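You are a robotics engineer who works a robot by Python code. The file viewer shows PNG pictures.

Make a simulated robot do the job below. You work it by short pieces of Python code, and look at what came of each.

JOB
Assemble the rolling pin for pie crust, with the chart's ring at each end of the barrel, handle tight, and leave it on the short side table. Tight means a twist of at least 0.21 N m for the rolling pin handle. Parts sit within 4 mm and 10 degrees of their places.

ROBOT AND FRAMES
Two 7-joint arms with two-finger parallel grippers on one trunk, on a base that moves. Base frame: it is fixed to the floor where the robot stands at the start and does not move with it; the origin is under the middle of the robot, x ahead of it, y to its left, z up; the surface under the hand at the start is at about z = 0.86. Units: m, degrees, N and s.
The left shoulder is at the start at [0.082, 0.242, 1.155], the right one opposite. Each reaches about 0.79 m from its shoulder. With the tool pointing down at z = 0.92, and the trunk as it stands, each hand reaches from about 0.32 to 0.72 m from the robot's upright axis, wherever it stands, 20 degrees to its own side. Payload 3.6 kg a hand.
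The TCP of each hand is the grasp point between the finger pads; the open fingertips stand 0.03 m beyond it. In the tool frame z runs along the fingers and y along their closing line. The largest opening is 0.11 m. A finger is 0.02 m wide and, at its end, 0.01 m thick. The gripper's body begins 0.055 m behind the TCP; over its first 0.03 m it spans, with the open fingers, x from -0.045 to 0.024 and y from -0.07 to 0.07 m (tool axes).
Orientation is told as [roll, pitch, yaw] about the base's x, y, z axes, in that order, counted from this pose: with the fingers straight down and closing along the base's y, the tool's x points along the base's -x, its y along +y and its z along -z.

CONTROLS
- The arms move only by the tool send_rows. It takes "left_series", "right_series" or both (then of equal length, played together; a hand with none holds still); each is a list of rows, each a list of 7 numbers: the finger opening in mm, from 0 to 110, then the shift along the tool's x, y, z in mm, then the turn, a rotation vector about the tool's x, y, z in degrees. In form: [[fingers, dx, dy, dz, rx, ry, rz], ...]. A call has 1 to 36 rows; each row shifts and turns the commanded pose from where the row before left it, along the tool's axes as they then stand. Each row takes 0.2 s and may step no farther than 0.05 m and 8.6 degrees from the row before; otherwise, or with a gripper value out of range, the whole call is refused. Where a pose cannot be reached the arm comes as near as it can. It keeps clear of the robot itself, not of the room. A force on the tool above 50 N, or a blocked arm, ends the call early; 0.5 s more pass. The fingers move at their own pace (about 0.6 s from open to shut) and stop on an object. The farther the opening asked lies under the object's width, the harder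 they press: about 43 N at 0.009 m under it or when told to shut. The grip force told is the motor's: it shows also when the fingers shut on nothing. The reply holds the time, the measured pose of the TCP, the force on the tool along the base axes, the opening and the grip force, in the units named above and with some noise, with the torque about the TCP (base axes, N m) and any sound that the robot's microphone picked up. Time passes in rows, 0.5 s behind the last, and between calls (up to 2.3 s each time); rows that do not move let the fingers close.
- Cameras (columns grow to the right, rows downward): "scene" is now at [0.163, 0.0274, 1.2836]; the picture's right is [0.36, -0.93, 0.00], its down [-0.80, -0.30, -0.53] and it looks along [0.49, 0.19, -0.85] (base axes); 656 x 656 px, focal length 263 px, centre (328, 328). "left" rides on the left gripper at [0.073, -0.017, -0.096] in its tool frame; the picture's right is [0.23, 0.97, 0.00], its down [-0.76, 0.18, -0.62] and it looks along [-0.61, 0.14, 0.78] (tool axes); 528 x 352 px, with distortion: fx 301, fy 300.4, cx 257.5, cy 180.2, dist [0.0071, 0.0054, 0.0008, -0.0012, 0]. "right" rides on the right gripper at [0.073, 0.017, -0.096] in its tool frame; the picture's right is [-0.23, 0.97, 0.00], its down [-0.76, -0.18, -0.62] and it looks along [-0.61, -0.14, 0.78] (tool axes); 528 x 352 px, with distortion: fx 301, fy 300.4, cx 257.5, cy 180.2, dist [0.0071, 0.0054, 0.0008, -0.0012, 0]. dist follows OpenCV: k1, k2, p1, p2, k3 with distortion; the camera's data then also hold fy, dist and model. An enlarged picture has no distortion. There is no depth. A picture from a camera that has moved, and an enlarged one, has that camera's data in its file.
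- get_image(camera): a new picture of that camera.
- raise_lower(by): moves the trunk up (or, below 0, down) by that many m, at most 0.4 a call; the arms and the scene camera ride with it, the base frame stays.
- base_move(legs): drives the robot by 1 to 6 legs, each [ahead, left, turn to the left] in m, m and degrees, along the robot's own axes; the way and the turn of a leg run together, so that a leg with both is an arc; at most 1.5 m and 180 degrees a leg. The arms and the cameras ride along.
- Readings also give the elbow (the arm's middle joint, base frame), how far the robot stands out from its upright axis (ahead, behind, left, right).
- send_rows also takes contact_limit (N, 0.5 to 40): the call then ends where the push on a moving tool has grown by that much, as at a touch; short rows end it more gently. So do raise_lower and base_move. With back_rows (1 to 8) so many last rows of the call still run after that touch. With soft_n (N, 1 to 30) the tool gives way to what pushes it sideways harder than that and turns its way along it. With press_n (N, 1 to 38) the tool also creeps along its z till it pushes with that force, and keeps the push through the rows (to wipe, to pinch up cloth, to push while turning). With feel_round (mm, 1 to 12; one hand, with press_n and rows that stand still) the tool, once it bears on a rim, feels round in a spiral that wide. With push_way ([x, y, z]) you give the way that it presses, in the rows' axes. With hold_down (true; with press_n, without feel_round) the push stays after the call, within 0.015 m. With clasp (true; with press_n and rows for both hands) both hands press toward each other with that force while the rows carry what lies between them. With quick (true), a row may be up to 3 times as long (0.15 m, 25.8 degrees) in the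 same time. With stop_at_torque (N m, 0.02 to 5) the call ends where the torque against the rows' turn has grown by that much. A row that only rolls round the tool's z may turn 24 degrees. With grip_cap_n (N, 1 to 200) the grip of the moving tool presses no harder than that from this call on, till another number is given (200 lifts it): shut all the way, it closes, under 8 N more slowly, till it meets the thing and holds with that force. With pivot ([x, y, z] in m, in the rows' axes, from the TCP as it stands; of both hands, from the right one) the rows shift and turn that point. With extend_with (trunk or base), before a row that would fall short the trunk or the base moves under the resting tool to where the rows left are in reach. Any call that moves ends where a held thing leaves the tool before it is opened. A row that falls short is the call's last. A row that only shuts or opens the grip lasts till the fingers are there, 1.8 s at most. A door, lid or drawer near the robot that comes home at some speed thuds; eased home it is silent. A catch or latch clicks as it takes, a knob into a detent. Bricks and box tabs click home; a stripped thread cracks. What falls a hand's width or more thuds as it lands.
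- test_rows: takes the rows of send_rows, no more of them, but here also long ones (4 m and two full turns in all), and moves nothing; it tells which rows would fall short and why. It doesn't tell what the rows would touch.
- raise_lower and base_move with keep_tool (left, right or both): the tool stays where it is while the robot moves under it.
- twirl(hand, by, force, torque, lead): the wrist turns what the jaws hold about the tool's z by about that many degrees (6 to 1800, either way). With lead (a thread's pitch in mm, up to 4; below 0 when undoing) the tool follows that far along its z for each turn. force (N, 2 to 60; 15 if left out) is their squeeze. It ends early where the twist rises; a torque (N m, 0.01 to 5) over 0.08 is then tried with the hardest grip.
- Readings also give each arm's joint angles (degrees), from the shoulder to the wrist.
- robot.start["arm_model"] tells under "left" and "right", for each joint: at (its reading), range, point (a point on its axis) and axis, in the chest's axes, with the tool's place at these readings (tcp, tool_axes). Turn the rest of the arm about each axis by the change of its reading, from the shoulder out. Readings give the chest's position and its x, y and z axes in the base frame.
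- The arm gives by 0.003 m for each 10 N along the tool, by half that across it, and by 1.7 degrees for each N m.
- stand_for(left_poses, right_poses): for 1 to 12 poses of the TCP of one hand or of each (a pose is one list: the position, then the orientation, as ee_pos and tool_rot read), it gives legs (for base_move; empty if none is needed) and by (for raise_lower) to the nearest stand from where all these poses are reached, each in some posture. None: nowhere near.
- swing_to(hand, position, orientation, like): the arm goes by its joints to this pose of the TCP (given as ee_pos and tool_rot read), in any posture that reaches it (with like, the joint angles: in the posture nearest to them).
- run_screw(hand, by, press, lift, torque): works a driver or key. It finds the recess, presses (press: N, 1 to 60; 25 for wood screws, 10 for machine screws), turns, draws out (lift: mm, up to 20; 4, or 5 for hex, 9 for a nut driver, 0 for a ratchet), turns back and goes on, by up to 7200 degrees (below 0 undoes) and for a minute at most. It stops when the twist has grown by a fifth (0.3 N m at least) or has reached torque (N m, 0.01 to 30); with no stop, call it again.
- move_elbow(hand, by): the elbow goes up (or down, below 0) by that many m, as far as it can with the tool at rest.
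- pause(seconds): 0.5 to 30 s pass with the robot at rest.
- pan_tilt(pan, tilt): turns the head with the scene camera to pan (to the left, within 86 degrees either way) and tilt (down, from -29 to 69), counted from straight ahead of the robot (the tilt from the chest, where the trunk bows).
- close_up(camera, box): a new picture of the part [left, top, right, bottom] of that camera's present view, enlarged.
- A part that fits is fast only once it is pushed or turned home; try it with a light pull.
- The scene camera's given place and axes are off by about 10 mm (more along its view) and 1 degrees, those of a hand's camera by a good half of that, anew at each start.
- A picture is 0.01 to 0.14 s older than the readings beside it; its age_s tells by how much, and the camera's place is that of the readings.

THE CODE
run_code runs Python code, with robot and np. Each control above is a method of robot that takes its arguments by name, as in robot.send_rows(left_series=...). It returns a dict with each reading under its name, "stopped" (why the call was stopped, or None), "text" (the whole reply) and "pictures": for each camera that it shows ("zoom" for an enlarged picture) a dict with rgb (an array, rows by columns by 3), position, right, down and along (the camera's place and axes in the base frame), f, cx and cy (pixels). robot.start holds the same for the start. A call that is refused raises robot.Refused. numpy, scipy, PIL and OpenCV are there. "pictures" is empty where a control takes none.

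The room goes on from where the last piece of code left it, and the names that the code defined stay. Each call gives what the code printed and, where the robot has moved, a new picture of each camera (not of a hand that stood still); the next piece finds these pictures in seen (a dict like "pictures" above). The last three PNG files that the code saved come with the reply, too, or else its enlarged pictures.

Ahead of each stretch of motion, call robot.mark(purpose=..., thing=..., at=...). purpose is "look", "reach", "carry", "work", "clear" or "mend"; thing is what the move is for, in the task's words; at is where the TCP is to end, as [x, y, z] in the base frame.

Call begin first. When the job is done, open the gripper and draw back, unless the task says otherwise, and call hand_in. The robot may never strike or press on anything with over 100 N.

Request:
begin()

```text
The code runs in /workdir/runs/start0.
t: 0.0
left_ee_pos: [0.4348, 0.3189, 1.1681]
left_tool_rot: [-0.1, 0.1, 0.1]
left_wrist_force: [-0.3, -0.5, -0.1]
left_wrist_torque: [-0.03, -0.03, 0.01]
left_opening: 0.11
left_gripper_force: 0.1
left_joint angles: [145.5, 59.1, -109.9, 104.7, 163.9, -130.0, 91.9]
left_elbow: [0.2173, 0.4953, 1.2789]
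right_ee_pos: [0.4121, 0.0007, 1.1483]
right_tool_rot: [0.1, 0.1, 0.1]
right_wrist_force: [1.0, 0.1, -0.2]
right_wrist_torque: [0.0, 0.0, 0.04]
right_opening: 0.1098
right_gripper_force: 0.0
right_joint angles: [133.2, 12.4, -94.6, 95.2, -92.9, 109.6, -133.9]
right_elbow: [0.3458, -0.2799, 1.3224]
trunk travel left (down, up): [-0.272, 0.492]
robot x, y, heading: [0.0027, 0.0008, -0.1]
stands out: [0.486, 0.27, 0.568, 0.336]
chest position: [0.0634, -0.0008, 1.1592]
chest axes: [[0.9846, 0.0, -0.1747], [0.0, 1.0, -0.0002], [0.1747, 0.0002, 0.9846]]
head pan, tilt: [20.8, 58.3]
at 0 s; pictures: scene, right, left
```

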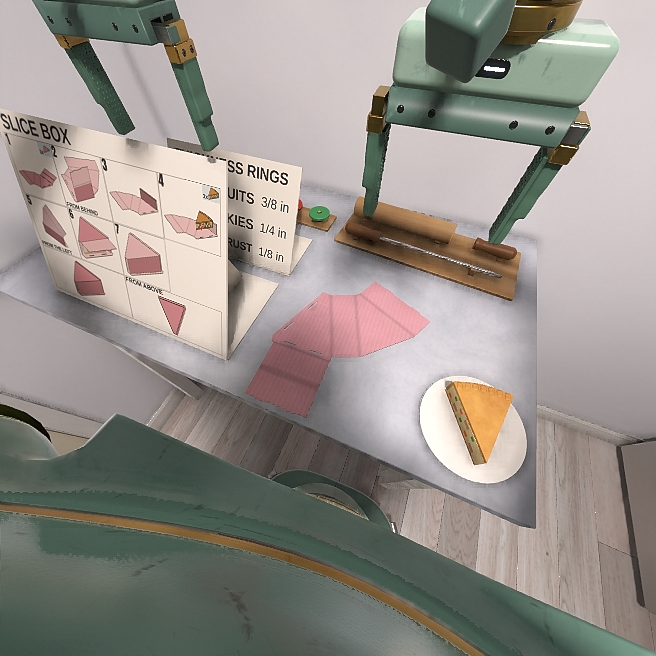

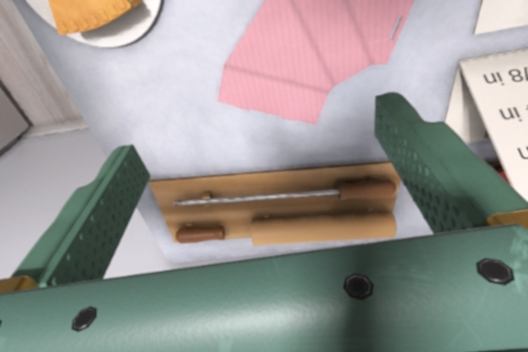

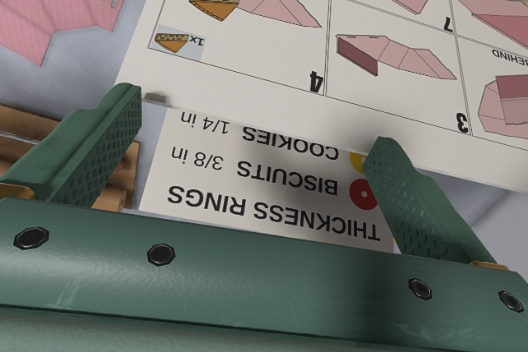

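```python
from PIL import Image
import json
print(robot.start.keys())
print(robot.start['arm_model'])
for k,p in robot.start['pictures'].items():
    print(k,{a:b for a,b in p.items() if a!='rgb'})
def save(p,n):
    Image.fromarray(np.asarray(p['rgb'] if isinstance(p,dict) else p).astype(np.uint8)).save(n)
z1=robot.close_up(camera='scene',box=[320,150,540,370])['pictures']['zoom']; save(z1,'z1.png')
z2=robot.close_up(camera='scene',box=[200,140,360,300])['pictures']['zoom']; save(z2,'z2.png')
z3=robot.close_up(camera='right',box=[140,110,420,290])['pictures']['zoom']; save(z3,'z3.png')
print({a:b for a,b in z1.items() if a!='rgb'})
```

```text
dict_keys(['stopped', 'text', 't', 'left_ee_pos', 'left_tool_rot', 'left_wrist_force', 'left_wrist_torque', 'left_opening', 'left_gripper_force', 'left_joint angles', 'left_elbow', 'right_ee_pos', 'right_tool_rot', 'right_wrist_force', 'right_wrist_torque', 'right_opening', 'right_gripper_force', 'right_joint angles', 'right_elbow', 'trunk travel left (down, up)', 'robot x, y, heading', 'stands out', 'chest position', 'chest axes', 'head pan, tilt', 'pictures', 'arm_model'])
{'left': {'at': [145.51, 59.08, -109.88, 104.73, 163.86, -129.99, 91.89], 'range': [[-66.0, 170.0], [-23.0, 147.0], [-147.0, 147.0], [2.0, 144.0], [-164.0, 164.0], [-164.0, 164.0], [-172.0, 172.0]], 'point': [[0.0193, 0.1735, 0.0002], [0.0193, 0.2415, 0.0002], [0.0465, 0.3218, 0.0399], [0.1315, 0.4951, 0.1462], [0.204, 0.4525, 0.1939], [0.3291, 0.3182, 0.2623], [0.3388, 0.3182, 0.2082]], 'axis': [[0.0, -1.0, -0.0002], [-0.8246, -0.0001, 0.5658], [-0.2907, -0.8578, -0.4238], [0.6104, 0.1749, -0.7726], [-0.6387, 0.6856, -0.3494], [-0.9399, 0.0274, 0.3403], [-0.1758, 0.0001, 0.9844]], 'slides': [False, False, False, False, False, False, False], 'tcp': [0.3625, 0.3182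, 0.0753], 'tool_axes': [[-0.9844, -0.0015, -0.1757], [-0.0014, 1.0, -0.0003], [0.1758, -0.0001, -0.9844]]}, 'right': {'at': [133.16, 12.41, -94.6, 95.18, -92.9, 109.61, -133.9], 'range': [[-66.0, 170.0], [-23.0, 147.0], [-147.0, 147.0], [2.0, 144.0], [-164.0, 164.0], [-164.0, 164.0], [-172.0, 172.0]], 'point': [[0.0193, -0.1739, 0.0002], [0.0193, -0.2419, 0.0001], [0.086, -0.262, 0.0627], [0.2477, -0.2806, 0.2113], [0.2823, -0.1931, 0.2335], [0.3109, 0.0005, 0.2389], [0.3205, 0.0006, 0.1847]], 'axis': [[0.0, -1.0, -0.0002], [0.6844, 0.0001, -0.7291], [0.712, -0.215, 0.6684], [-0.6697, 0.0782, 0.7385], [0.1459, 0.9889, 0.0276], [-0.5275, 0.6004, -0.6011], [0.1742, 0.0003, -0.9847]], 'slides': [False, False, False, False, False, False, False], 'tcp': [0.344, 0.0006, 0.0518], 'tool_axes': [[-0.9847, -0.0003, -0.1742], [-0.0004, 1.0, 0.0003], [0.1742, 0.0003, -0.9847]]}}
scene {'position': array([0.163 , 0.0274, 1.2836]), 'right': array([ 0.3558, -0.9346,  0.    ]), 'down': array([-0.7952, -0.3027, -0.5254]), 'along': array([ 0.491 ,  0.1869, -0.8509]), 'f': 263.2, 'cx': 328.0, 'cy': 328.0, 'age_s': 0.126}
right {'position': array([0.3383, 0.0184, 1.2443]), 'right': array([0.2273, 0.9738, 0.001 ]), 'down': array([ 0.7624, -0.1786,  0.622 ]), 'along': array([ 0.6058, -0.1407, -0.783 ]), 'f': 301.0, 'cx': 257.5, 'cy': 180.2, 'fy': 300.4, 'dist': array([ 0.0071,  0.0054,  0.0008, -0.0012,  0.    ]), 'model': 'radial', 'age_s': 0.13}
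left {'position': array([0.3602, 0.3007, 1.2633]), 'right': array([-2.299e-01,  9.732e-01, -2.000e-04]), 'down': array([0.761 , 0.1799, 0.6232]), 'along': array([ 0.6066,  0.1432, -0.782 ]), 'f': 301.0, 'cx': 257.5, 'cy': 180.2, 'fy': 300.4, 'dist': array([ 0.0071,  0.0054,  0.0008, -0.0012,  0.    ]), 'model': 'radial', 'age_s': 0.129}
{'position': array([0.163 , 0.0274, 1.2836]), 'right': array([ 0.3558, -0.9346,  0.    ]), 'down': array([-0.7952, -0.3027, -0.5254]), 'along': array([ 0.491 ,  0.1869, -0.8509]), 'f': 784.8, 'cx': 23.9, 'cy': 530.8, 'age_s': 0.126}
at 0 s; pictures: z1.png, z2.png, z3.png
```

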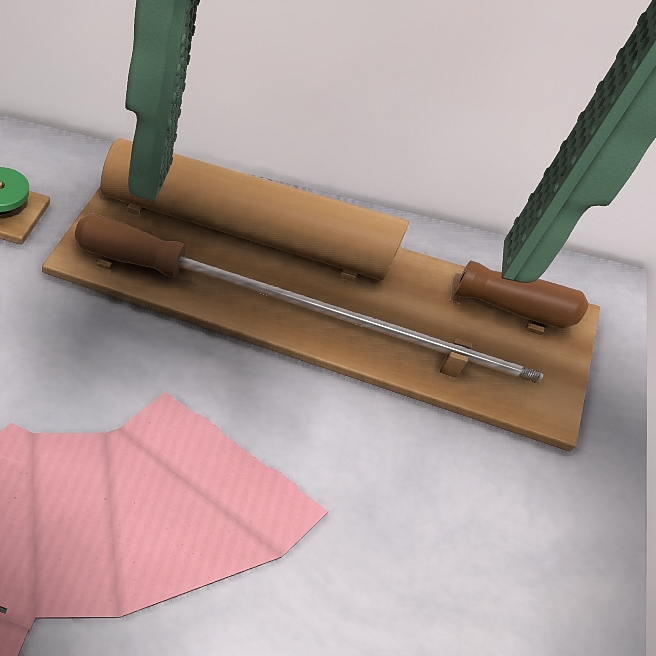

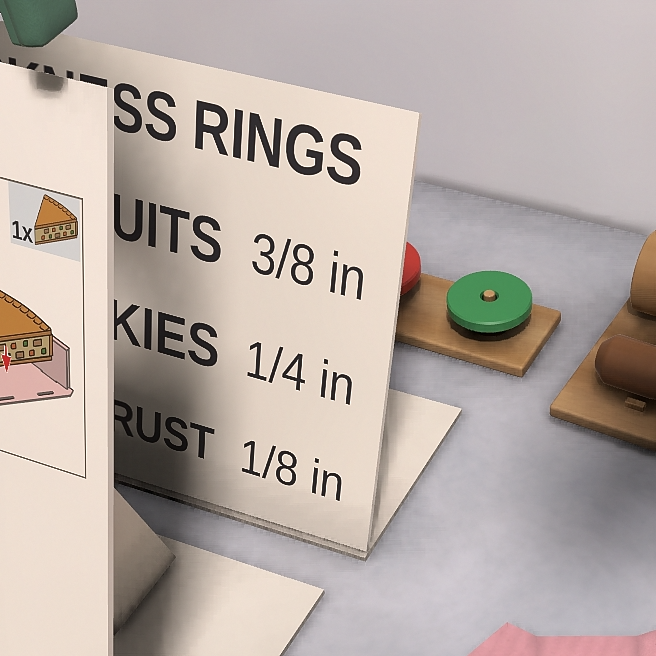

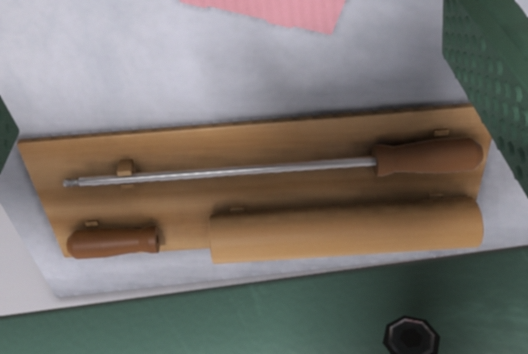

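```python
P0=robot.start['pictures']
z=robot.close_up(camera='left',box=[100,60,450,293])['pictures']['zoom']; save(z,'z1.png')
robot.mark(purpose='look',thing='short side table',at=[0.4121,0.0007,1.1483])
r=robot.pan_tilt(pan=-65,tilt=35); print(r['text']); 
pR=r['pictures'].get('scene') or robot.get_image(camera='scene')['pictures']['scene']; save(pR,'z2.png')
r=robot.pan_tilt(pan=70,tilt=35); 
pL=r['pictures'].get('scene') or robot.get_image(camera='scene')['pictures']['scene']; save(pL,'z3.png')
```

```text
t: 2.0
left_ee_pos: [0.4352, 0.3189, 1.168]
left_tool_rot: [-0.1, 0.1, 0.1]
left_wrist_force: [0.4, 0.6, -0.4]
left_wrist_torque: [0.04, -0.02, 0.0]
left_opening: 0.11
left_gripper_force: 0.0
left_joint angles: [145.5, 59.0, -109.9, 104.6, 163.9, -130.0, 91.8]
left_elbow: [0.2179, 0.4934, 1.2806]
right_ee_pos: [0.4121, 0.0005, 1.1487]
right_tool_rot: [0.1, 0.1, 0.1]
right_wrist_force: [-0.2, -0.2, -0.2]
right_wrist_torque: [0.02, -0.01, 0.04]
right_opening: 0.1098
right_gripper_force: 0.1
right_joint angles: [133.2, 12.4, -94.6, 95.1, -92.9, 109.7, -134.0]
right_elbow: [0.3458, -0.2799, 1.3224]
trunk travel left (down, up): [-0.272, 0.492]
robot x, y, heading: [0.0027, 0.0008, -0.1]
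stands out: [0.487, 0.27, 0.568, 0.336]
chest position: [0.0634, -0.0008, 1.1592]
chest axes: [[0.9846, 0.0, -0.1747], [0.0, 1.0, -0.0001], [0.1747, 0.0001, 0.9846]]
head pan, tilt: [-65.0, 35.0]
at 5 s; pictures: scene, z1.png, z2.png, z3.png
```

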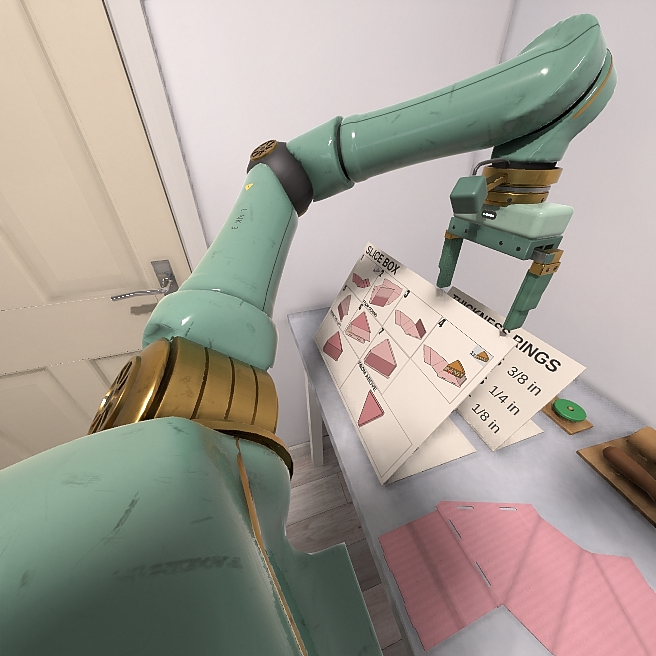

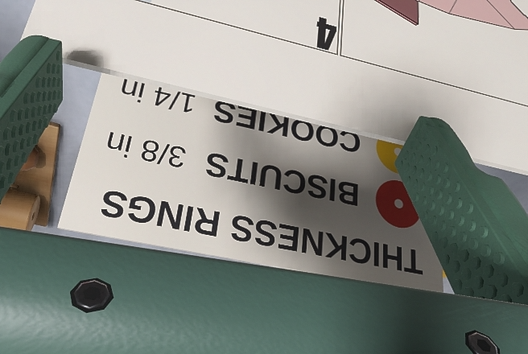

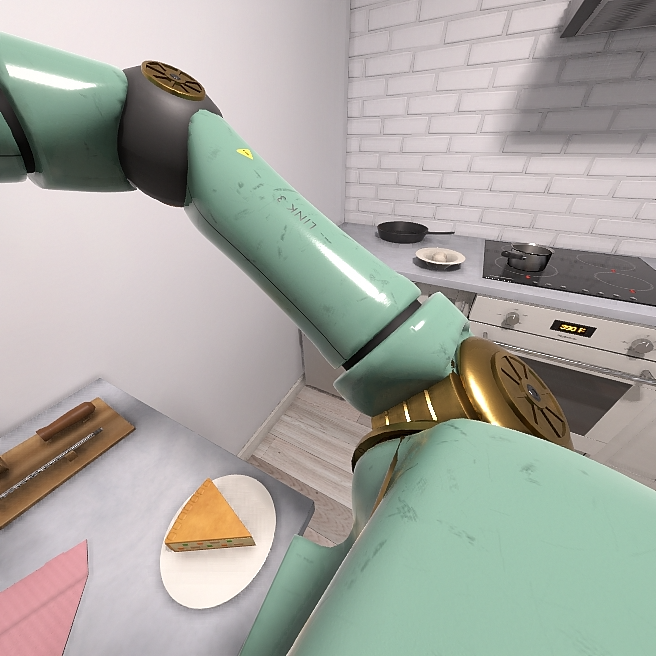

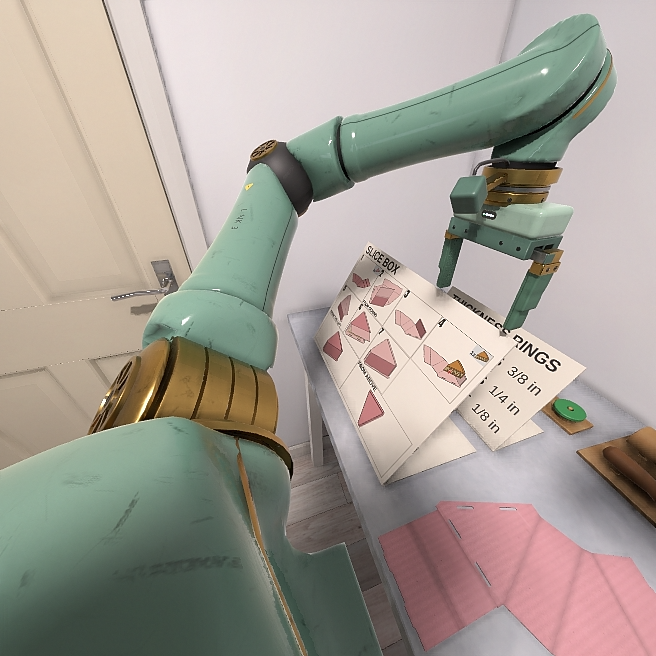

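```python
import cv2
from scipy.spatial.transform import Rotation as Rot
np.set_printoptions(precision=4,suppress=True)
def ray(p,u,v):
    if 'dist' in p and p.get('dist') is not None:
        K=np.array([[p['f'],0,p['cx']],[0,p.get('fy',p['f']),p['cy']],[0,0,1]])
        x,y=cv2.undistortPoints(np.array([[[u,v]]],float),K,np.array(p['dist']))[0,0]
    else:
        x=(u-p['cx'])/p['f']; y=(v-p['cy'])/p.get('fy',p['f'])
    d=np.array(p['along'])+x*np.array(p['right'])+y*np.array(p['down'])
    return np.array(p['position']),d/np.linalg.norm(d)
def onz(p,u,v,z):
    o,d=ray(p,u,v); return o+d*(z-o[2])/d[2]
def tri(*obs):
    A=np.zeros((3,3));b=np.zeros(3);rs=[]
    for p,u,v in obs:
        o,d=ray(p,u,v);M=np.eye(3)-np.outer(d,d);A+=M;b+=M@o;rs.append((o,M))
    X=np.linalg.solve(A,b); return X,[round(float(np.linalg.norm(M@(X-o))),4) for o,M in rs]
def proj(p,X):
    d=np.array(X)-p['position'];z=d@p['along'];x=d@p['right']/z;y=d@p['down']/z
    if p.get('dist') is not None:
        k1,k2,p1,p2,k3=p['dist'];r2=x*x+y*y;c=1+k1*r2+k2*r2*r2
        x,y=x*c+2*p1*x*y+p2*(r2+2*x*x),y*c+p1*(r2+2*y*y)+2*p2*x*y
    return np.array([p['cx']+p['f']*x,p['cy']+p.get('fy',p['f'])*y])
def zoom(cam,box,n=None):
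    z=robot.close_up(camera=cam,box=[int(round(b)) for b in box])['pictures']['zoom']
    if n: save(z,n)
    return z
def img(cam,n=None):
    z=robot.get_image(camera=cam)['pictures'][cam]
    if n: save(z,n)
    return z
print('rod tip',tri((z1,542,377),(z3,63,184)))
print('rod root',tri((z1,181,262),(z3,377,161)))
print('fixed handle end',tri((z1,76,229),(z3,484,152)))
print('board near right',tri((z1,574,444),(z3,19,143)))
print('board near left',tri((z1,42,267),(z3,477,105)))
print('loose handle end',tri((z1,587,311),(z3,67,245)))
print('loose handle mouth',tri((z1,464,277),(z3,158,239)))
print('pink corner',tri((z1,327,512),(P0['right'],219,99)),tri((z1,166,393),(P0['right'],317,124)))
robot.mark(purpose='look',thing='rolling pin parts',at=[0.4121,0.0007,1.1483])
r=robot.pan_tilt(pan=15,tilt=38)
S1=img('scene')
print({a:b for a,b in S1.items() if a!='rgb'})
```

```text
rod tip (array([ 0.5997, -0.1616,  0.9188]), [0.0076, 0.0076])
rod root (array([0.7013, 0.0874, 0.8497]), [0.0068, 0.0068])
fixed handle end (array([0.7332, 0.1897, 0.8297]), [0.0061, 0.0061])
board near right (array([ 0.5677, -0.1893,  0.901 ]), [0.0062, 0.0062])
board near left (array([0.6779, 0.1919, 0.8266]), [0.0154, 0.0154])
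loose handle end (array([ 0.6507, -0.1775,  0.9344]), [0.0063, 0.0063])
loose handle mouth (array([ 0.6764, -0.1084,  0.9195]), [0.0077, 0.0077])
pink corner (array([ 0.4824, -0.0604,  0.8721]), [0.0059, 0.0059]) (array([0.5642, 0.0623, 0.8451]), [0.006, 0.006])
{'position': array([0.1864, 0.0255, 1.3148]), 'right': array([ 0.2577, -0.9662,  0.    ]), 'down': array([-0.5954, -0.1588, -0.7876]), 'along': array([ 0.761 ,  0.2029, -0.6162]), 'f': 263.2, 'cx': 328.0, 'cy': 328.0, 'age_s': 0.109}
at 6 s; pictures: scene
```

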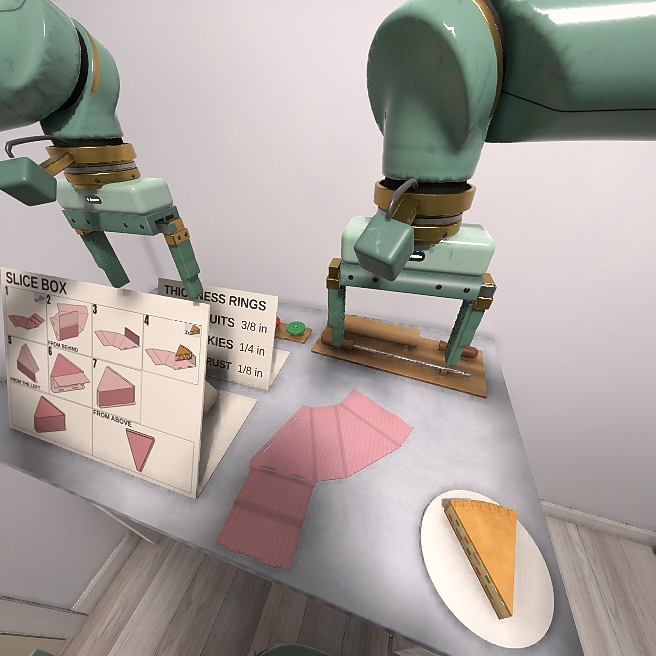

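```python
for nm,a,b,z in [('rod tip',(542,377),(63,184),.89),('rod root',(181,262),(377,161),.89),('fix end',(76,229),(484,152),.89),('board nr',(574,444),(19,143),.87),('board nl',(42,267),(477,105),.87),('loose end',(587,311),(67,245),.89),('loose mouth',(464,277),(158,239),.89),('barrel R',(397,250),(211,237),.895),('barrel L',(108,168),(482,220),.895)]:
    print(nm,onz(z1,*a,z),onz(z3,*b,z))
print('pink',onz(z1,327,512,.86),onz(P0['right'],219,99,.86),onz(z1,166,393,.86),onz(P0['right'],317,124,.86))
print('green',onz(z2,489,296,.89),onz(z2,447,298,.89),onz(z2,532,300,.89))
print('ringboard',onz(z2,524,370,.868),onz(z2,561,311,.868))
print('chart foot',onz(z2,366,558,.86),onz(z2,461,408,.86))
S0=P0['scene']
print('table',onz(S0,536,526,.86),onz(S0,537,238,.86),onz(S0,0,287,.86),onz(S0,302,184,.86))
print('chart1 foot',onz(S0,227,360,.86),onz(S0,279,284,.86),onz(S0,58,290,.86))
print('plate',onz(S0,474,430,.875))
a=zoom('scene',[240,285,350,395],'z1.png');b=zoom('scene',[390,300,500,410],'z2.png');c=zoom('scene',[305,285,415,395],'z3.png')
Sa,Sb,Sc=a,b,c
```

```text
rod tip [ 0.627  -0.1677  0.89  ] [ 0.6284 -0.1868  0.89  ]
rod root [0.6526 0.0881 0.89  ] [0.6632 0.0742 0.89  ]
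fix end [0.6607 0.1738 0.89  ] [0.6733 0.1592 0.89  ]
board nr [ 0.5951 -0.1994  0.87  ] [ 0.5923 -0.2159  0.87  ]
board nl [0.6332 0.1912 0.87  ] [0.64   0.1591 0.87  ]
loose end [ 0.705  -0.1957  0.89  ] [ 0.7017 -0.2139  0.89  ]
loose mouth [ 0.7107 -0.1109  0.89  ] [ 0.7131 -0.1288  0.89  ]
barrel R [ 0.7168 -0.06    0.895 ] [ 0.7162 -0.079   0.895 ]
barrel L [0.7361 0.1723 0.895 ] [0.7494 0.1597 0.895 ]
pink [ 0.4902 -0.0569  0.86  ] [ 0.4881 -0.0692  0.86  ] [0.5511 0.0669 0.86  ] [0.5554 0.0549 0.86  ]
green [0.6896 0.2504 0.89  ] [0.679  0.2727 0.89  ] [0.695  0.2254 0.89  ]
ringboard [0.6612 0.2175 0.868 ] [0.7209 0.216  0.868 ]
chart foot [0.5005 0.2451 0.86  ] [0.6262 0.2435 0.86  ]
table [ 0.2221 -0.2375  0.86  ] [ 0.8227 -0.2577  0.86  ] [0.2574 0.7978 0.86  ] [0.8328 0.3618 0.86  ]
chart1 foot [0.2824 0.263  0.86  ] [0.4726 0.2558 0.86  ] [0.2946 0.6774 0.86  ]
plate [ 0.3103 -0.1465  0.875 ]
at 6 s; pictures: z1.png, z2.png, z3.png
```

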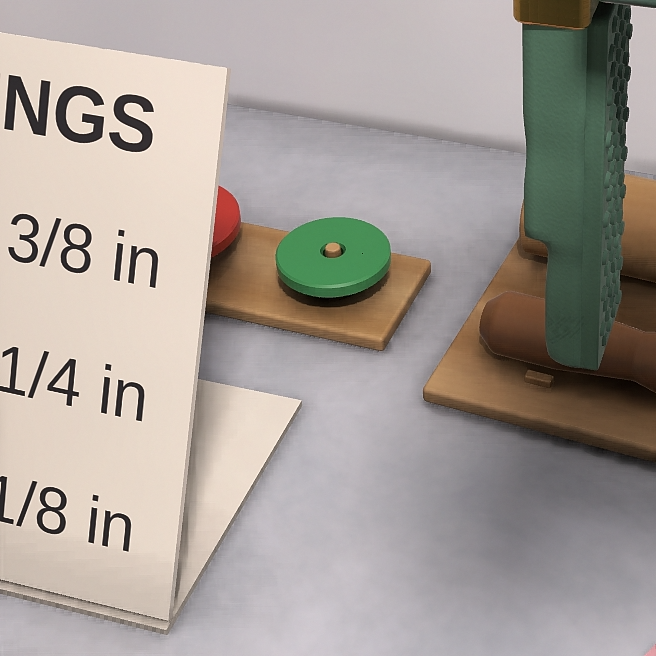

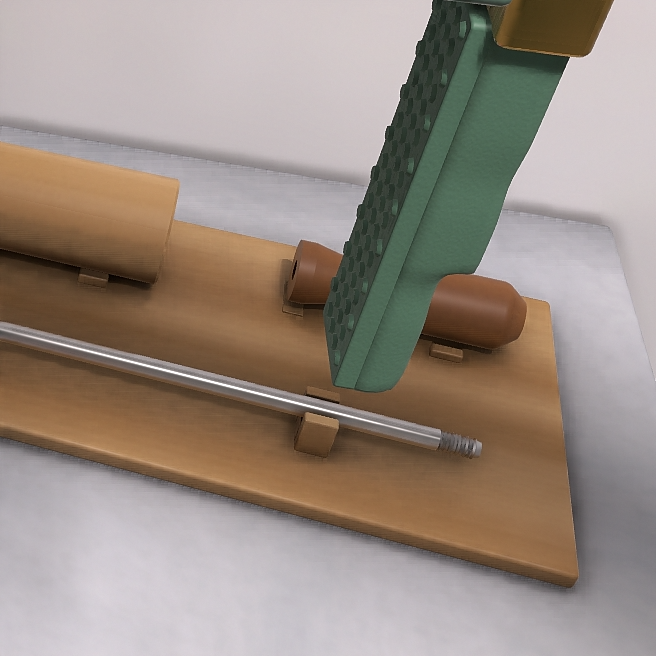

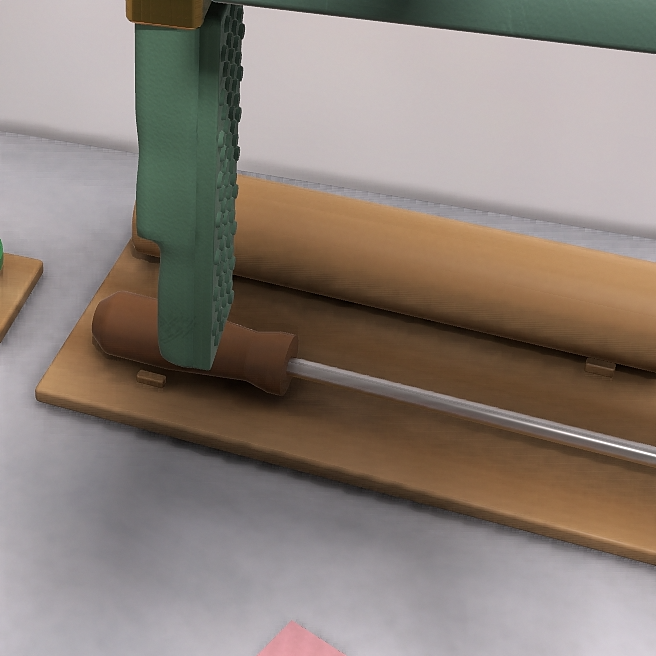

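```python
L0=P0['left']
print('slice top right',tri((S1,208,303),(L0,113,93),(S0,227,161),(pL,515,342)))
print('chart top right',tri((S1,278,296),(L0,139,211),(S0,302,167),(pL,586,367)))
print('chart top left',tri((S1,159,278),(L0,394,254),(S0,167,139)))
print('slice top left',onz(S1,1,266,1.12),onz(pL,367,242,1.12))
print('table left',onz(pL,288,314,.86), 'leg',onz(pL,318,466,0), 'wall base',onz(pL,290,447,0))
print('right wall base',onz(pR,250,460,0),onz(pR,304,385,0),onz(S0,560,422,0),onz(S0,620,445,0))
print('yellow sliver',onz(L0,396,241,.885))
for nm,l,rr in [('ring1',[[0.69,0.25,0.905,0,0,0]],None),('ring2',[[0.69,0.475,0.905,0,0,0]],None),('barrel',None,[[0.73,0.05,0.905,0,0,90]]),('ringR',None,[[0.69,0.25,0.905,0,0,0]])]:
    kw={}
    if l: kw['left_poses']=l
    if rr: kw['right_poses']=rr
    print(nm,robot.stand_for(**kw)['text'])
```

```text
slice top right (array([0.4258, 0.2514, 1.1272]), [0.002, 0.0049, 0.0018, 0.0046])
chart top right (array([0.5908, 0.2357, 1.0456]), [0.0011, 0.0031, 0.0028, 0.0015])
chart top left (array([0.595 , 0.5194, 1.0449]), [0.0012, 0.0038, 0.005])
slice top left [0.4492 0.6772 1.12  ] [0.4404 0.6795 1.12  ]
table left [0.2526 0.8324 0.86  ] leg [0.3102 0.7525 0.    ] wall base [ 0.2017  0.8989 -0.    ]
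right wall base [ 0.7947 -0.5681  0.    ] [ 0.7951 -1.1292  0.    ] [ 0.8065 -0.8934  0.    ] [ 0.793  -1.1379  0.    ]
yellow sliver [0.7375 0.6621 0.885 ]
ring1 legs: [[0.075, 0.075, 0.0], [0.0, 0.0, -15.0]]
by: 0.0
ring2 legs: [[0.075, 0.225, 0.0], [0.0, 0.0, -15.0]]
by: 0.0
barrel legs: [[0.075, 0.075, 0.0], [0.0, 0.0, 30.0]]
by: 0.0
ringR legs: [[0.075, 0.225, 0.0], [0.0, 0.0, 30.0]]
by: 0.0
at 6 s; pictures: scene
```

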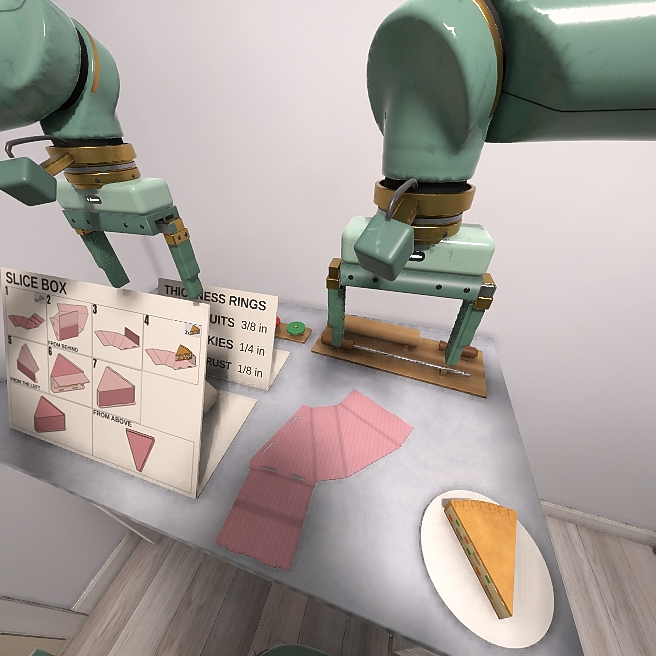

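```python
from scipy.spatial.transform import Slerp
from scipy.optimize import least_squares
R0=np.diag([-1.,1,-1])
def Rrpy(e): return Rot.from_euler('xyz',e,degrees=True).as_matrix()@R0
def rpy(R): return Rot.from_matrix(R@R0).as_euler('xyz',degrees=True)
def rv(v): return Rot.from_rotvec(np.array(v,float),degrees=True).as_matrix()
def unit(v): v=np.array(v,float); return v/np.linalg.norm(v)
ST=dict(r)
def upd(r):
    for k,v in r.items():
        if k!='pictures': ST[k]=v
    return r
def pose(h): return np.array(ST[h+'_ee_pos'],float),Rrpy(ST[h+'_tool_rot'])
def brief(r=None,hs=('left','right')):
    r=r or ST
    print('t',r['t'],'stopped:',r['stopped'],'base',r['robot x, y, heading'],'chest',r['chest position'])
    for h in hs:
        print(' ',h,r[h+'_ee_pos'],r[h+'_tool_rot'],'F',r[h+'_wrist_force'],'T',r[h+'_wrist_torque'],'open',r[h+'_opening'],r[h+'_gripper_force'],'\n     q',r[h+'_joint angles'],'elb',r[h+'_elbow'])
def dense(start,wps,blend=0.04):
    # wps: list of (p,R,opening mm); returns fine samples with rounded corners
    pts=[start]+list(wps); P=[];Q=[];O=[]
    for (p0,Ra,o0),(p1,Rb,o1) in zip(pts[:-1],pts[1:]):
        ang=np.degrees(Rot.from_matrix(Ra.T@Rb).magnitude())
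        n=max(2,int(max(np.linalg.norm(np.array(p1)-p0),ang*0.05/8.6)/0.001))
        s=np.arange(n)/n
        P.append(np.array(p0)+s[:,None]*(np.array(p1)-p0));O.append(o0+s*(o1-o0))
        Q.append(Slerp([0,1],Rot.from_matrix([Ra,Rb]))(s).as_quat())
    P=np.vstack(P+[[pts[-1][0]]]);Q=np.vstack(Q+[[Rot.from_matrix(pts[-1][1]).as_quat()]]);O=np.concatenate(O+[[pts[-1][2]]])
    for i in range(1,len(Q)):
        if Q[i]@Q[i-1]<0:Q[i]*=-1
    X=np.hstack([P,Q,O[:,None]])
    k=int(blend/0.001)
    if k>1 and len(wps)>1:
        Xp=np.vstack([np.repeat(X[:1],k-1,0),X,np.repeat(X[-1:],k-1,0)])
        X=np.stack([np.convolve(Xp[:,j],np.ones(k)/k,'valid') for j in range(8)],1)
    return X
def plan(h,wps,speed=0.7,n=None,blend=0.04,start=None,ease=True):
    if start is None:
        p,R=pose(h); start=(p,R,OP[h])
    X=dense(start,wps,blend); L=(len(X)-1)*0.001
    if n is None: n=max(2,int(np.ceil(L/(0.05*speed)))+(2 if ease else 0))
    w=np.ones(n)
    if ease and n>=4: w[0]=w[-1]=.33;w[1]=w[-2]=.67
    s=np.cumsum(w)/w.sum()*(len(X)-1)
    Y=np.stack([np.interp(s,np.arange(len(X)),X[:,j]) for j in range(8)],1)
    rows=[];p,R=np.array(start[0]),start[1]
    for y in Y:
        Rn=Rot.from_quat(y[3:7]).as_matrix()
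        rows.append([float(np.clip(y[7],0,110))]+list(map(float,R.T@(y[:3]-p)*1000))+list(map(float,Rot.from_matrix(R.T@Rn).as_rotvec(degrees=True))))
        p,R=y[:3],Rn
    return rows
OP={'left':110,'right':110}
def send(left=None,right=None,quiet=False,**kw):
    a={}
    if left is not None:a['left_series']=left
    if right is not None:a['right_series']=right
    r=upd(robot.send_rows(**a,**kw))
    if left is not None:OP['left']=left[-1][0]
    if right is not None:OP['right']=right[-1][0]
    if not quiet:
        brief(r,[k[:-7] for k in a]); extra(r)
    return r
def extra(r):
    for l in r['text'].split('\n'):
        if not l.startswith(('t:','left_','right_','trunk travel','robot x','stands out','chest ','head pan')): print('  >>',l)
def test(left=None,right=None):
    a={}
    if left is not None:a['left_series']=left
    if right is not None:a['right_series']=right
    print(robot.test_rows(**a)['text'])
AM=robot.start['arm_model']
def rodr(a,t):
    K=np.array([[0,-a[2],a[1]],[a[2],0,-a[0]],[-a[1],a[0],0]]);return np.eye(3)+np.sin(t)*K+(1-np.cos(t))*K@K
_AM={h:(np.array(AM[h]['at']),np.array(AM[h]['point']),np.array([unit(a) for a in AM[h]['axis']]),np.array(AM[h]['tcp']),Rot.from_matrix(np.array(AM[h]['tool_axes']).T).as_matrix()) for h in AM}
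def chest(): return np.array(ST['chest position']),np.array(ST['chest axes']).T
def fk(h,q,ch=None):
    at,pt,ax,tcp,Rt=_AM[h]; t,R=ch or chest(); pts=[];axs=[]
    for i in range(7):
        pts.append(R@pt[i]+t);axs.append(R@ax[i])
        Ri=rodr(ax[i],np.radians(q[i]-at[i])); t=t+R@(pt[i]-Ri@pt[i]); R=R@Ri
    return R@tcp+t,R@Rt,np.array(pts),np.array(axs)
for h in ('left','right'):
    p,R,pts,axs=fk(h,ST[h+'_joint angles']);print(p,rpy(R));print(pts)
rows=plan('left',[([0.445,0.325,1.21],Rrpy([0,0,0]),110),([0.505,0.37,1.24],Rrpy([0,0,0]),110)])
print(np.round(rows,1));test(left=rows)
```

```text
[0.4338 0.3173 1.1701] [-0.0309 -0.0297  0.0447]
[[0.0824 0.1727 1.156 ]
 [0.0824 0.2407 1.156 ]
 [0.1162 0.3209 1.1904]
 [0.2187 0.4941 1.2803]
 [0.2985 0.4516 1.3146]
 [0.4337 0.3174 1.3601]
 [0.4338 0.3174 1.3051]]
[ 0.4113 -0.0003  1.1505] [-0.0114  0.037   0.0152]
[[ 0.0824 -0.1747  1.1561]
 [ 0.0824 -0.2427  1.156 ]
 [ 0.159  -0.2628  1.206 ]
 [ 0.3441 -0.2813  1.3242]
 [ 0.3821 -0.1938  1.3401]
 [ 0.4114 -0.0003  1.3405]
 [ 0.4114 -0.0002  1.2855]]
[[110.   -0.4   0.2  -1.5  -0.   -0.    0. ]
 [110.   -2.7   1.6 -11.7  -0.   -0.    0. ]
 [110.  -10.5   7.  -27.3  -0.1  -0.1   0.1]
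 [110.  -22.3  16.6 -14.5  -0.   -0.    0. ]
 [110.  -23.8  17.9 -11.9   0.    0.    0. ]
 [110.   -9.    6.7  -4.5   0.    0.    0. ]
 [110.   -1.2   0.9  -0.6   0.    0.    0. ]]
left hand would fall short: row 3, 4, 5, 6 (row 3: joint 5 at its end (1 is at the shoulder); short by 0.028 m and 0.0 degrees; another posture of the arm reaches the last pose; with extend_with the robot looks for a place from which the rows are in reach)
at 6 s; pictures: scene
```

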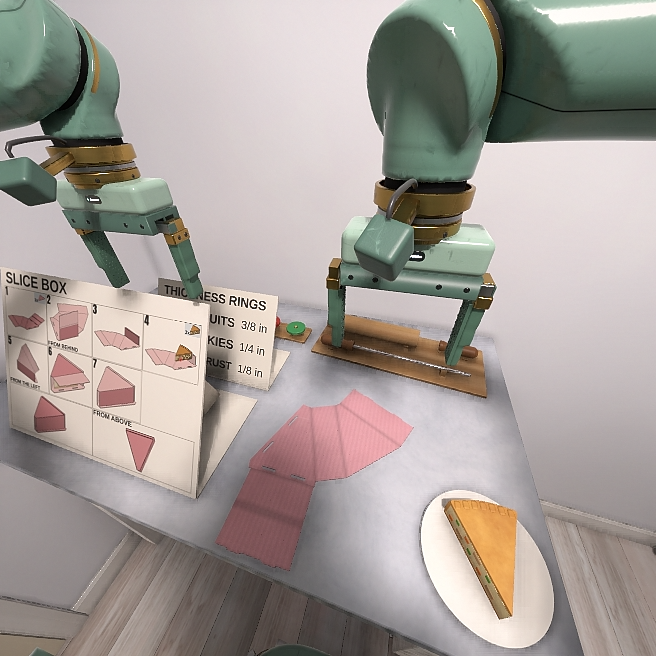

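```python
RNG=np.array(AM['left']['range'])
def ang_about(a,u,v):
    u=u-a*(a@u);v=v-a*(a@v);return np.arctan2(a@np.cross(u,v),u@v)
def three(a1,a2,a3,R):
    # R = rot(a1,t1) rot(a2,t2) rot(a3,t3)
    d=a1@R@a3; c=(a1@a2)*(a2@a3); A=a1@a3-c; B=a1@np.cross(a2,a3); m=np.hypot(A,B)
    if abs(d-c)>m: return []
    out=[]
    for s in (1,-1):
        t2=np.arctan2(B,A)+s*np.arccos((d-c)/m); R2=rodr(a2,t2)
        t1=ang_about(a1,R2@a3,R@a3); R3=(rodr(a1,t1)@R2).T@R
        out.append((t1,t2,ang_about(a3,a2,R3@a2)))
    return out
def ik_all(h,p,R,ch=None,step=6,margin=3):
    at,pt,ax,tcp,Rt=_AM[h]; t,C=ch or chest()
    p=C.T@(np.array(p)-t);R=C.T@R; D=R@Rt.T; W=p+D@(pt[5]-tcp); S=pt[1]; d=np.linalg.norm(W-S)
    q4=np.linspace(2,144,143); Ws=np.array([pt[3]+rodr(ax[3],np.radians(x-at[3]))@(pt[5]-pt[3]) for x in q4]) if h not in _WS else _WS[h]; _WS[h]=Ws
    ds=np.linalg.norm(Ws-S,axis=1); i0=ds.argmax()
    if d>ds[i0] or d<ds[-1]: return []
    x4=np.interp(d,ds[i0:][::-1],q4[i0:][::-1]); R4=rodr(ax[3],np.radians(x4-at[3])); w0=unit(pt[3]+R4@(pt[5]-pt[3])-S); w=unit(W-S)
    cr=np.cross(w0,w); Ra=rodr(unit(cr),np.arctan2(np.linalg.norm(cr),w0@w)); out=[]
    for sw in range(0,360,step):
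        Rs=rodr(w,np.radians(sw))@Ra
        for s in three(ax[0],ax[1],ax[2],Rs):
            qs=(np.degrees(s)+at[:3]+180)%360-180
            if (qs<RNG[:3,0]+margin).any() or (qs>RNG[:3,1]-margin).any(): continue
            for wv in three(ax[4],ax[5],ax[6],(Rs@R4).T@D):
                qw=(np.degrees(wv)+at[4:]+180)%360-180
                if (qw<RNG[4:,0]+margin).any() or (qw>RNG[4:,1]-margin).any(): continue
                out.append((np.r_[qs,x4,qw],t+C@(S+Rs@(pt[3]-S))))
    return out
_WS={}
def show_ik(h,p,R,ch=None,n=4):
    so=ik_all(h,p,R,ch)
    print(h,np.round(p,3),np.round(rpy(R)),len(so))
    for sg in (1,-1):
        s=sorted([x for x in so if x[0][5]*sg>0],key=lambda x:x[1][2])
        if s:
            for i in sorted(set(np.linspace(0,len(s)-1,n).astype(int))): print('    ',np.round(s[i][0]),np.round(s[i][1],3))
show_ik('left',*pose('left'))
print(np.linalg.norm(_WS['left']-_AM['left'][1][1],axis=1).max())
for P in ([0.78,0.25,0.905],[0.72,0.49,0.905],[0.72,0.49,1.15],[0.85,0.25,1.2],[0.95,0.25,1.2],[0.8,0.25,1.6],[0.73,0.65,0.905],[1.2,0,1.0],[0.5,1.3,1.0]):
    try: print(P,robot.stand_for(left_poses=[P+[0,0,0]])['text'].replace('\n',' '))
    except Exception as e: print(P,e)
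for x in (0.72,0.76,0.8,0.85,0.9):
  for z in (0.905,1.1,1.3):
    try: print(x,z,robot.stand_for(left_poses=[[x,0.25,z,0,0,0]],right_poses=[[x,-0.25,z,0,0,0]])['text'].replace('\n',' '))
    except Exception as e: print(P,e)
```

```text
left [0.435 0.319 1.168] [-0.  0.  0.] 2
     [ -62.  120.  105.  104. -142.  160.  160.] [0.253 0.496 1.219]
     [ 118.   60.  -75.  104. -142.  160.  160.] [0.253 0.496 1.219]
0.6029113339431746
[0.78, 0.25, 0.905] legs: [[0.075, 0.075, 0.0], [0.0, 0.0, -60.0]] by: 0.0
[0.72, 0.49, 0.905] legs: [[0.075, 0.15, 0.0], [0.0, 0.0, -30.0]] by: 0.0
[0.72, 0.49, 1.15] legs: [[0.15, 0.15, 0.0], [0.0, 0.0, -15.0]] by: 0.1
[0.85, 0.25, 1.2] legs: [[0.15, 0.3, 0.0], [0.0, 0.0, -90.0]] by: 0.1
[0.95, 0.25, 1.2] legs: None by: None
[0.8, 0.25, 1.6] legs: [[0.075, 0.075, 0.0], [0.0, 0.0, -60.0]] by: 0.4
[0.73, 0.65, 0.905] legs: [[0.075, 0.375, 0.0], [0.0, 0.0, -30.0]] by: 0.0
[1.2, 0, 1.0] legs: [[0.525, -0.45, 0.0], [0.0, 0.0, -30.0]] by: 0.0
[0.5, 1.3, 1.0] legs: None by: None
0.72 0.905 legs: [[0.525, -0.45, 0.0], [0.0, 0.0, 15.0]] by: 0.0
0.72 1.1 legs: [[0.525, -0.45, 0.0], [0.0, 0.0, 15.0]] by: 0.0
0.72 1.3 legs: [[0.525, -0.45, 0.0], [0.0, 0.0, 15.0]] by: 0.3
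0.76 0.905 legs: [[0.525, -0.45, 0.0], [0.0, 0.0, 15.0]] by: 0.0
0.76 1.1 legs: [[0.525, -0.45, 0.0], [0.0, 0.0, 15.0]] by: 0.0
0.76 1.3 legs: [[0.525, -0.45, 0.0], [0.0, 0.0, 15.0]] by: 0.3
0.8 0.905 legs: [[0.525, -0.45, 0.0], [0.0, 0.0, 15.0]] by: 0.0
0.8 1.1 legs: [[0.525, -0.45, 0.0], [0.0, 0.0, 15.0]] by: 0.0
0.8 1.3 legs: [[0.525, -0.45, 0.0]] by: 0.4
0.85 0.905 legs: [[0.525, -0.45, 0.0], [0.0, 0.0, 15.0]] by: 0.0
0.85 1.1 legs: [[0.525, -0.45, 0.0], [0.0, 0.0, 15.0]] by: 0.0
0.85 1.3 legs: None by: None
0.9 0.905 legs: None by: None
0.9 1.1 legs: None by: None
0.9 1.3 legs: None by: None
at 6 s; pictures: scene
```

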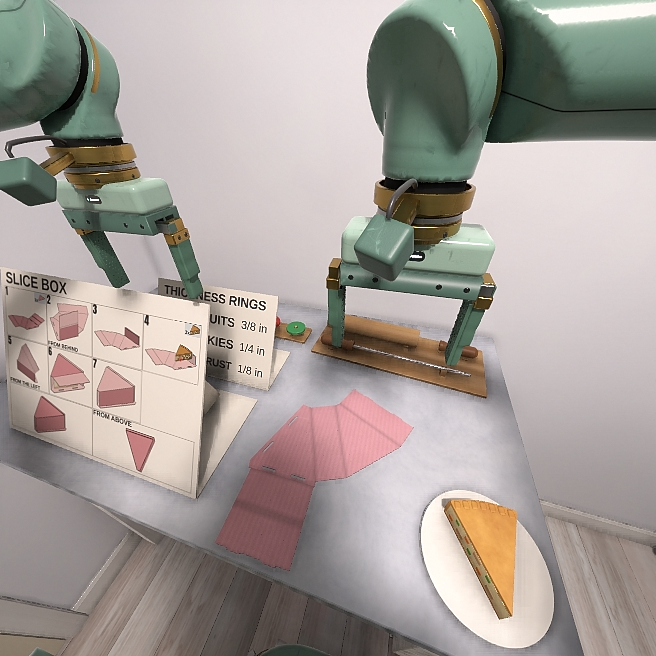

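```python
robot.mark(purpose='reach',thing='thickness ring',at=[0.435,0.319,1.268])
r=upd(robot.raise_lower(by=0.1)); print(r['text'])
V1={c:img(c) for c in ('scene','left','right')}; ST1=dict(ST)
```

```text
t: 8.0
left_ee_pos: [0.435, 0.3188, 1.267]
left_tool_rot: [-0.1, 0.0, 0.1]
left_wrist_force: [0.0, -0.8, 0.0]
left_wrist_torque: [-0.03, 0.01, 0.0]
left_opening: 0.11
left_gripper_force: 0.0
left_joint angles: [142.0, 54.3, -115.7, 98.0, 160.8, -124.4, 83.7]
left_elbow: [0.2022, 0.4805, 1.3948]
right_ee_pos: [0.4128, 0.0024, 1.2478]
right_tool_rot: [0.1, 0.2, 0.1]
right_wrist_force: [1.0, -0.3, -0.3]
right_wrist_torque: [-0.01, 0.0, 0.03]
right_opening: 0.1098
right_gripper_force: 0.1
right_joint angles: [129.3, 10.7, -98.8, 88.6, -91.4, 108.6, -139.7]
right_elbow: [0.3143, -0.2703, 1.4263]
trunk travel left (down, up): [-0.372, 0.392]
robot x, y, heading: [0.0028, 0.0008, -0.1]
stands out: [0.486, 0.27, 0.555, 0.332]
chest position: [0.0336, -0.0004, 1.2564]
chest axes: [[0.9957, 0.0, -0.0931], [0.0, 1.0, -0.0003], [0.0931, 0.0003, 0.9957]]
head pan, tilt: [14.9, 38.0]
at 8 s; pictures: scene, right, left
```

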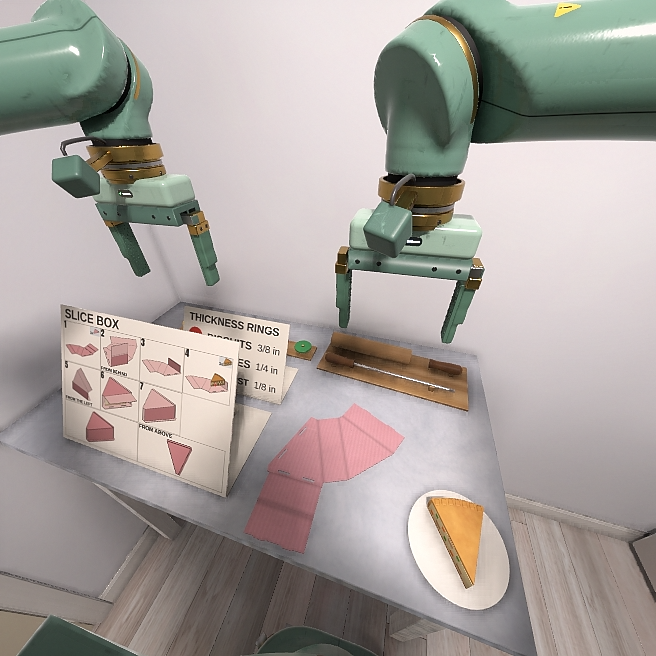

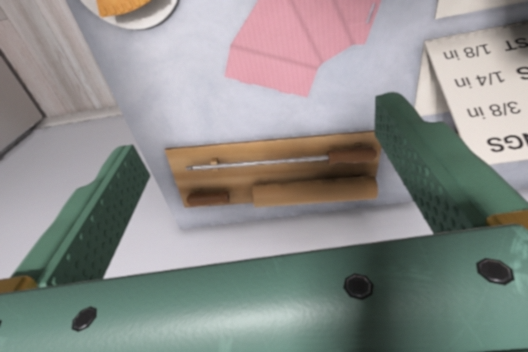

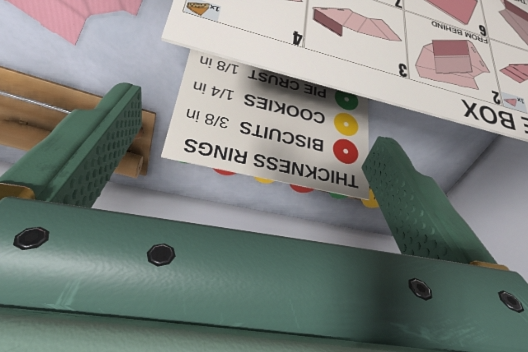

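```python
L1a=zoom('left',[150,60,400,227],'z1.png')
L1b=zoom('left',[0,0,270,180],'z2.png')
R1a=zoom('right',[150,60,400,227],'z3.png')
```

```text
at 8 s; pictures: z1.png, z2.png, z3.png
```

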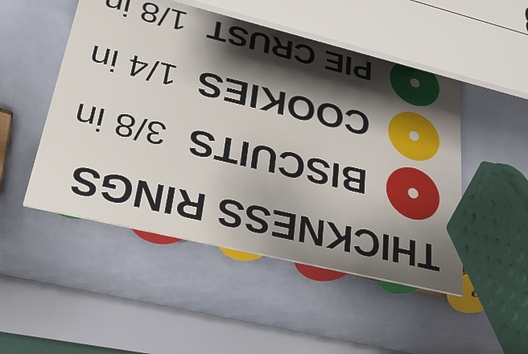

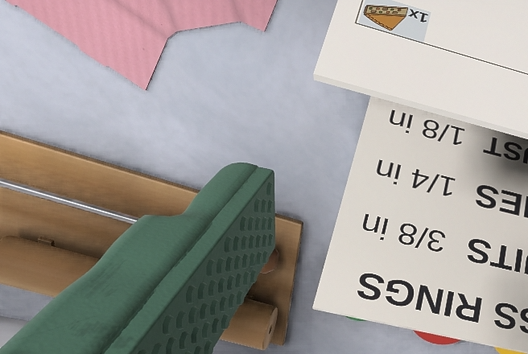

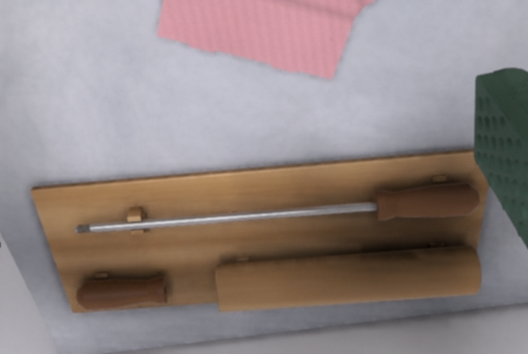

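```python
S1a=zoom('scene',[170,280,334,444],'z1.png')
S1b=zoom('scene',[310,310,474,474],'z2.png')
R1b=zoom('right',[273,0,528,170],'z3.png')
```

```text
at 8 s; pictures: z1.png, z2.png, z3.png
```

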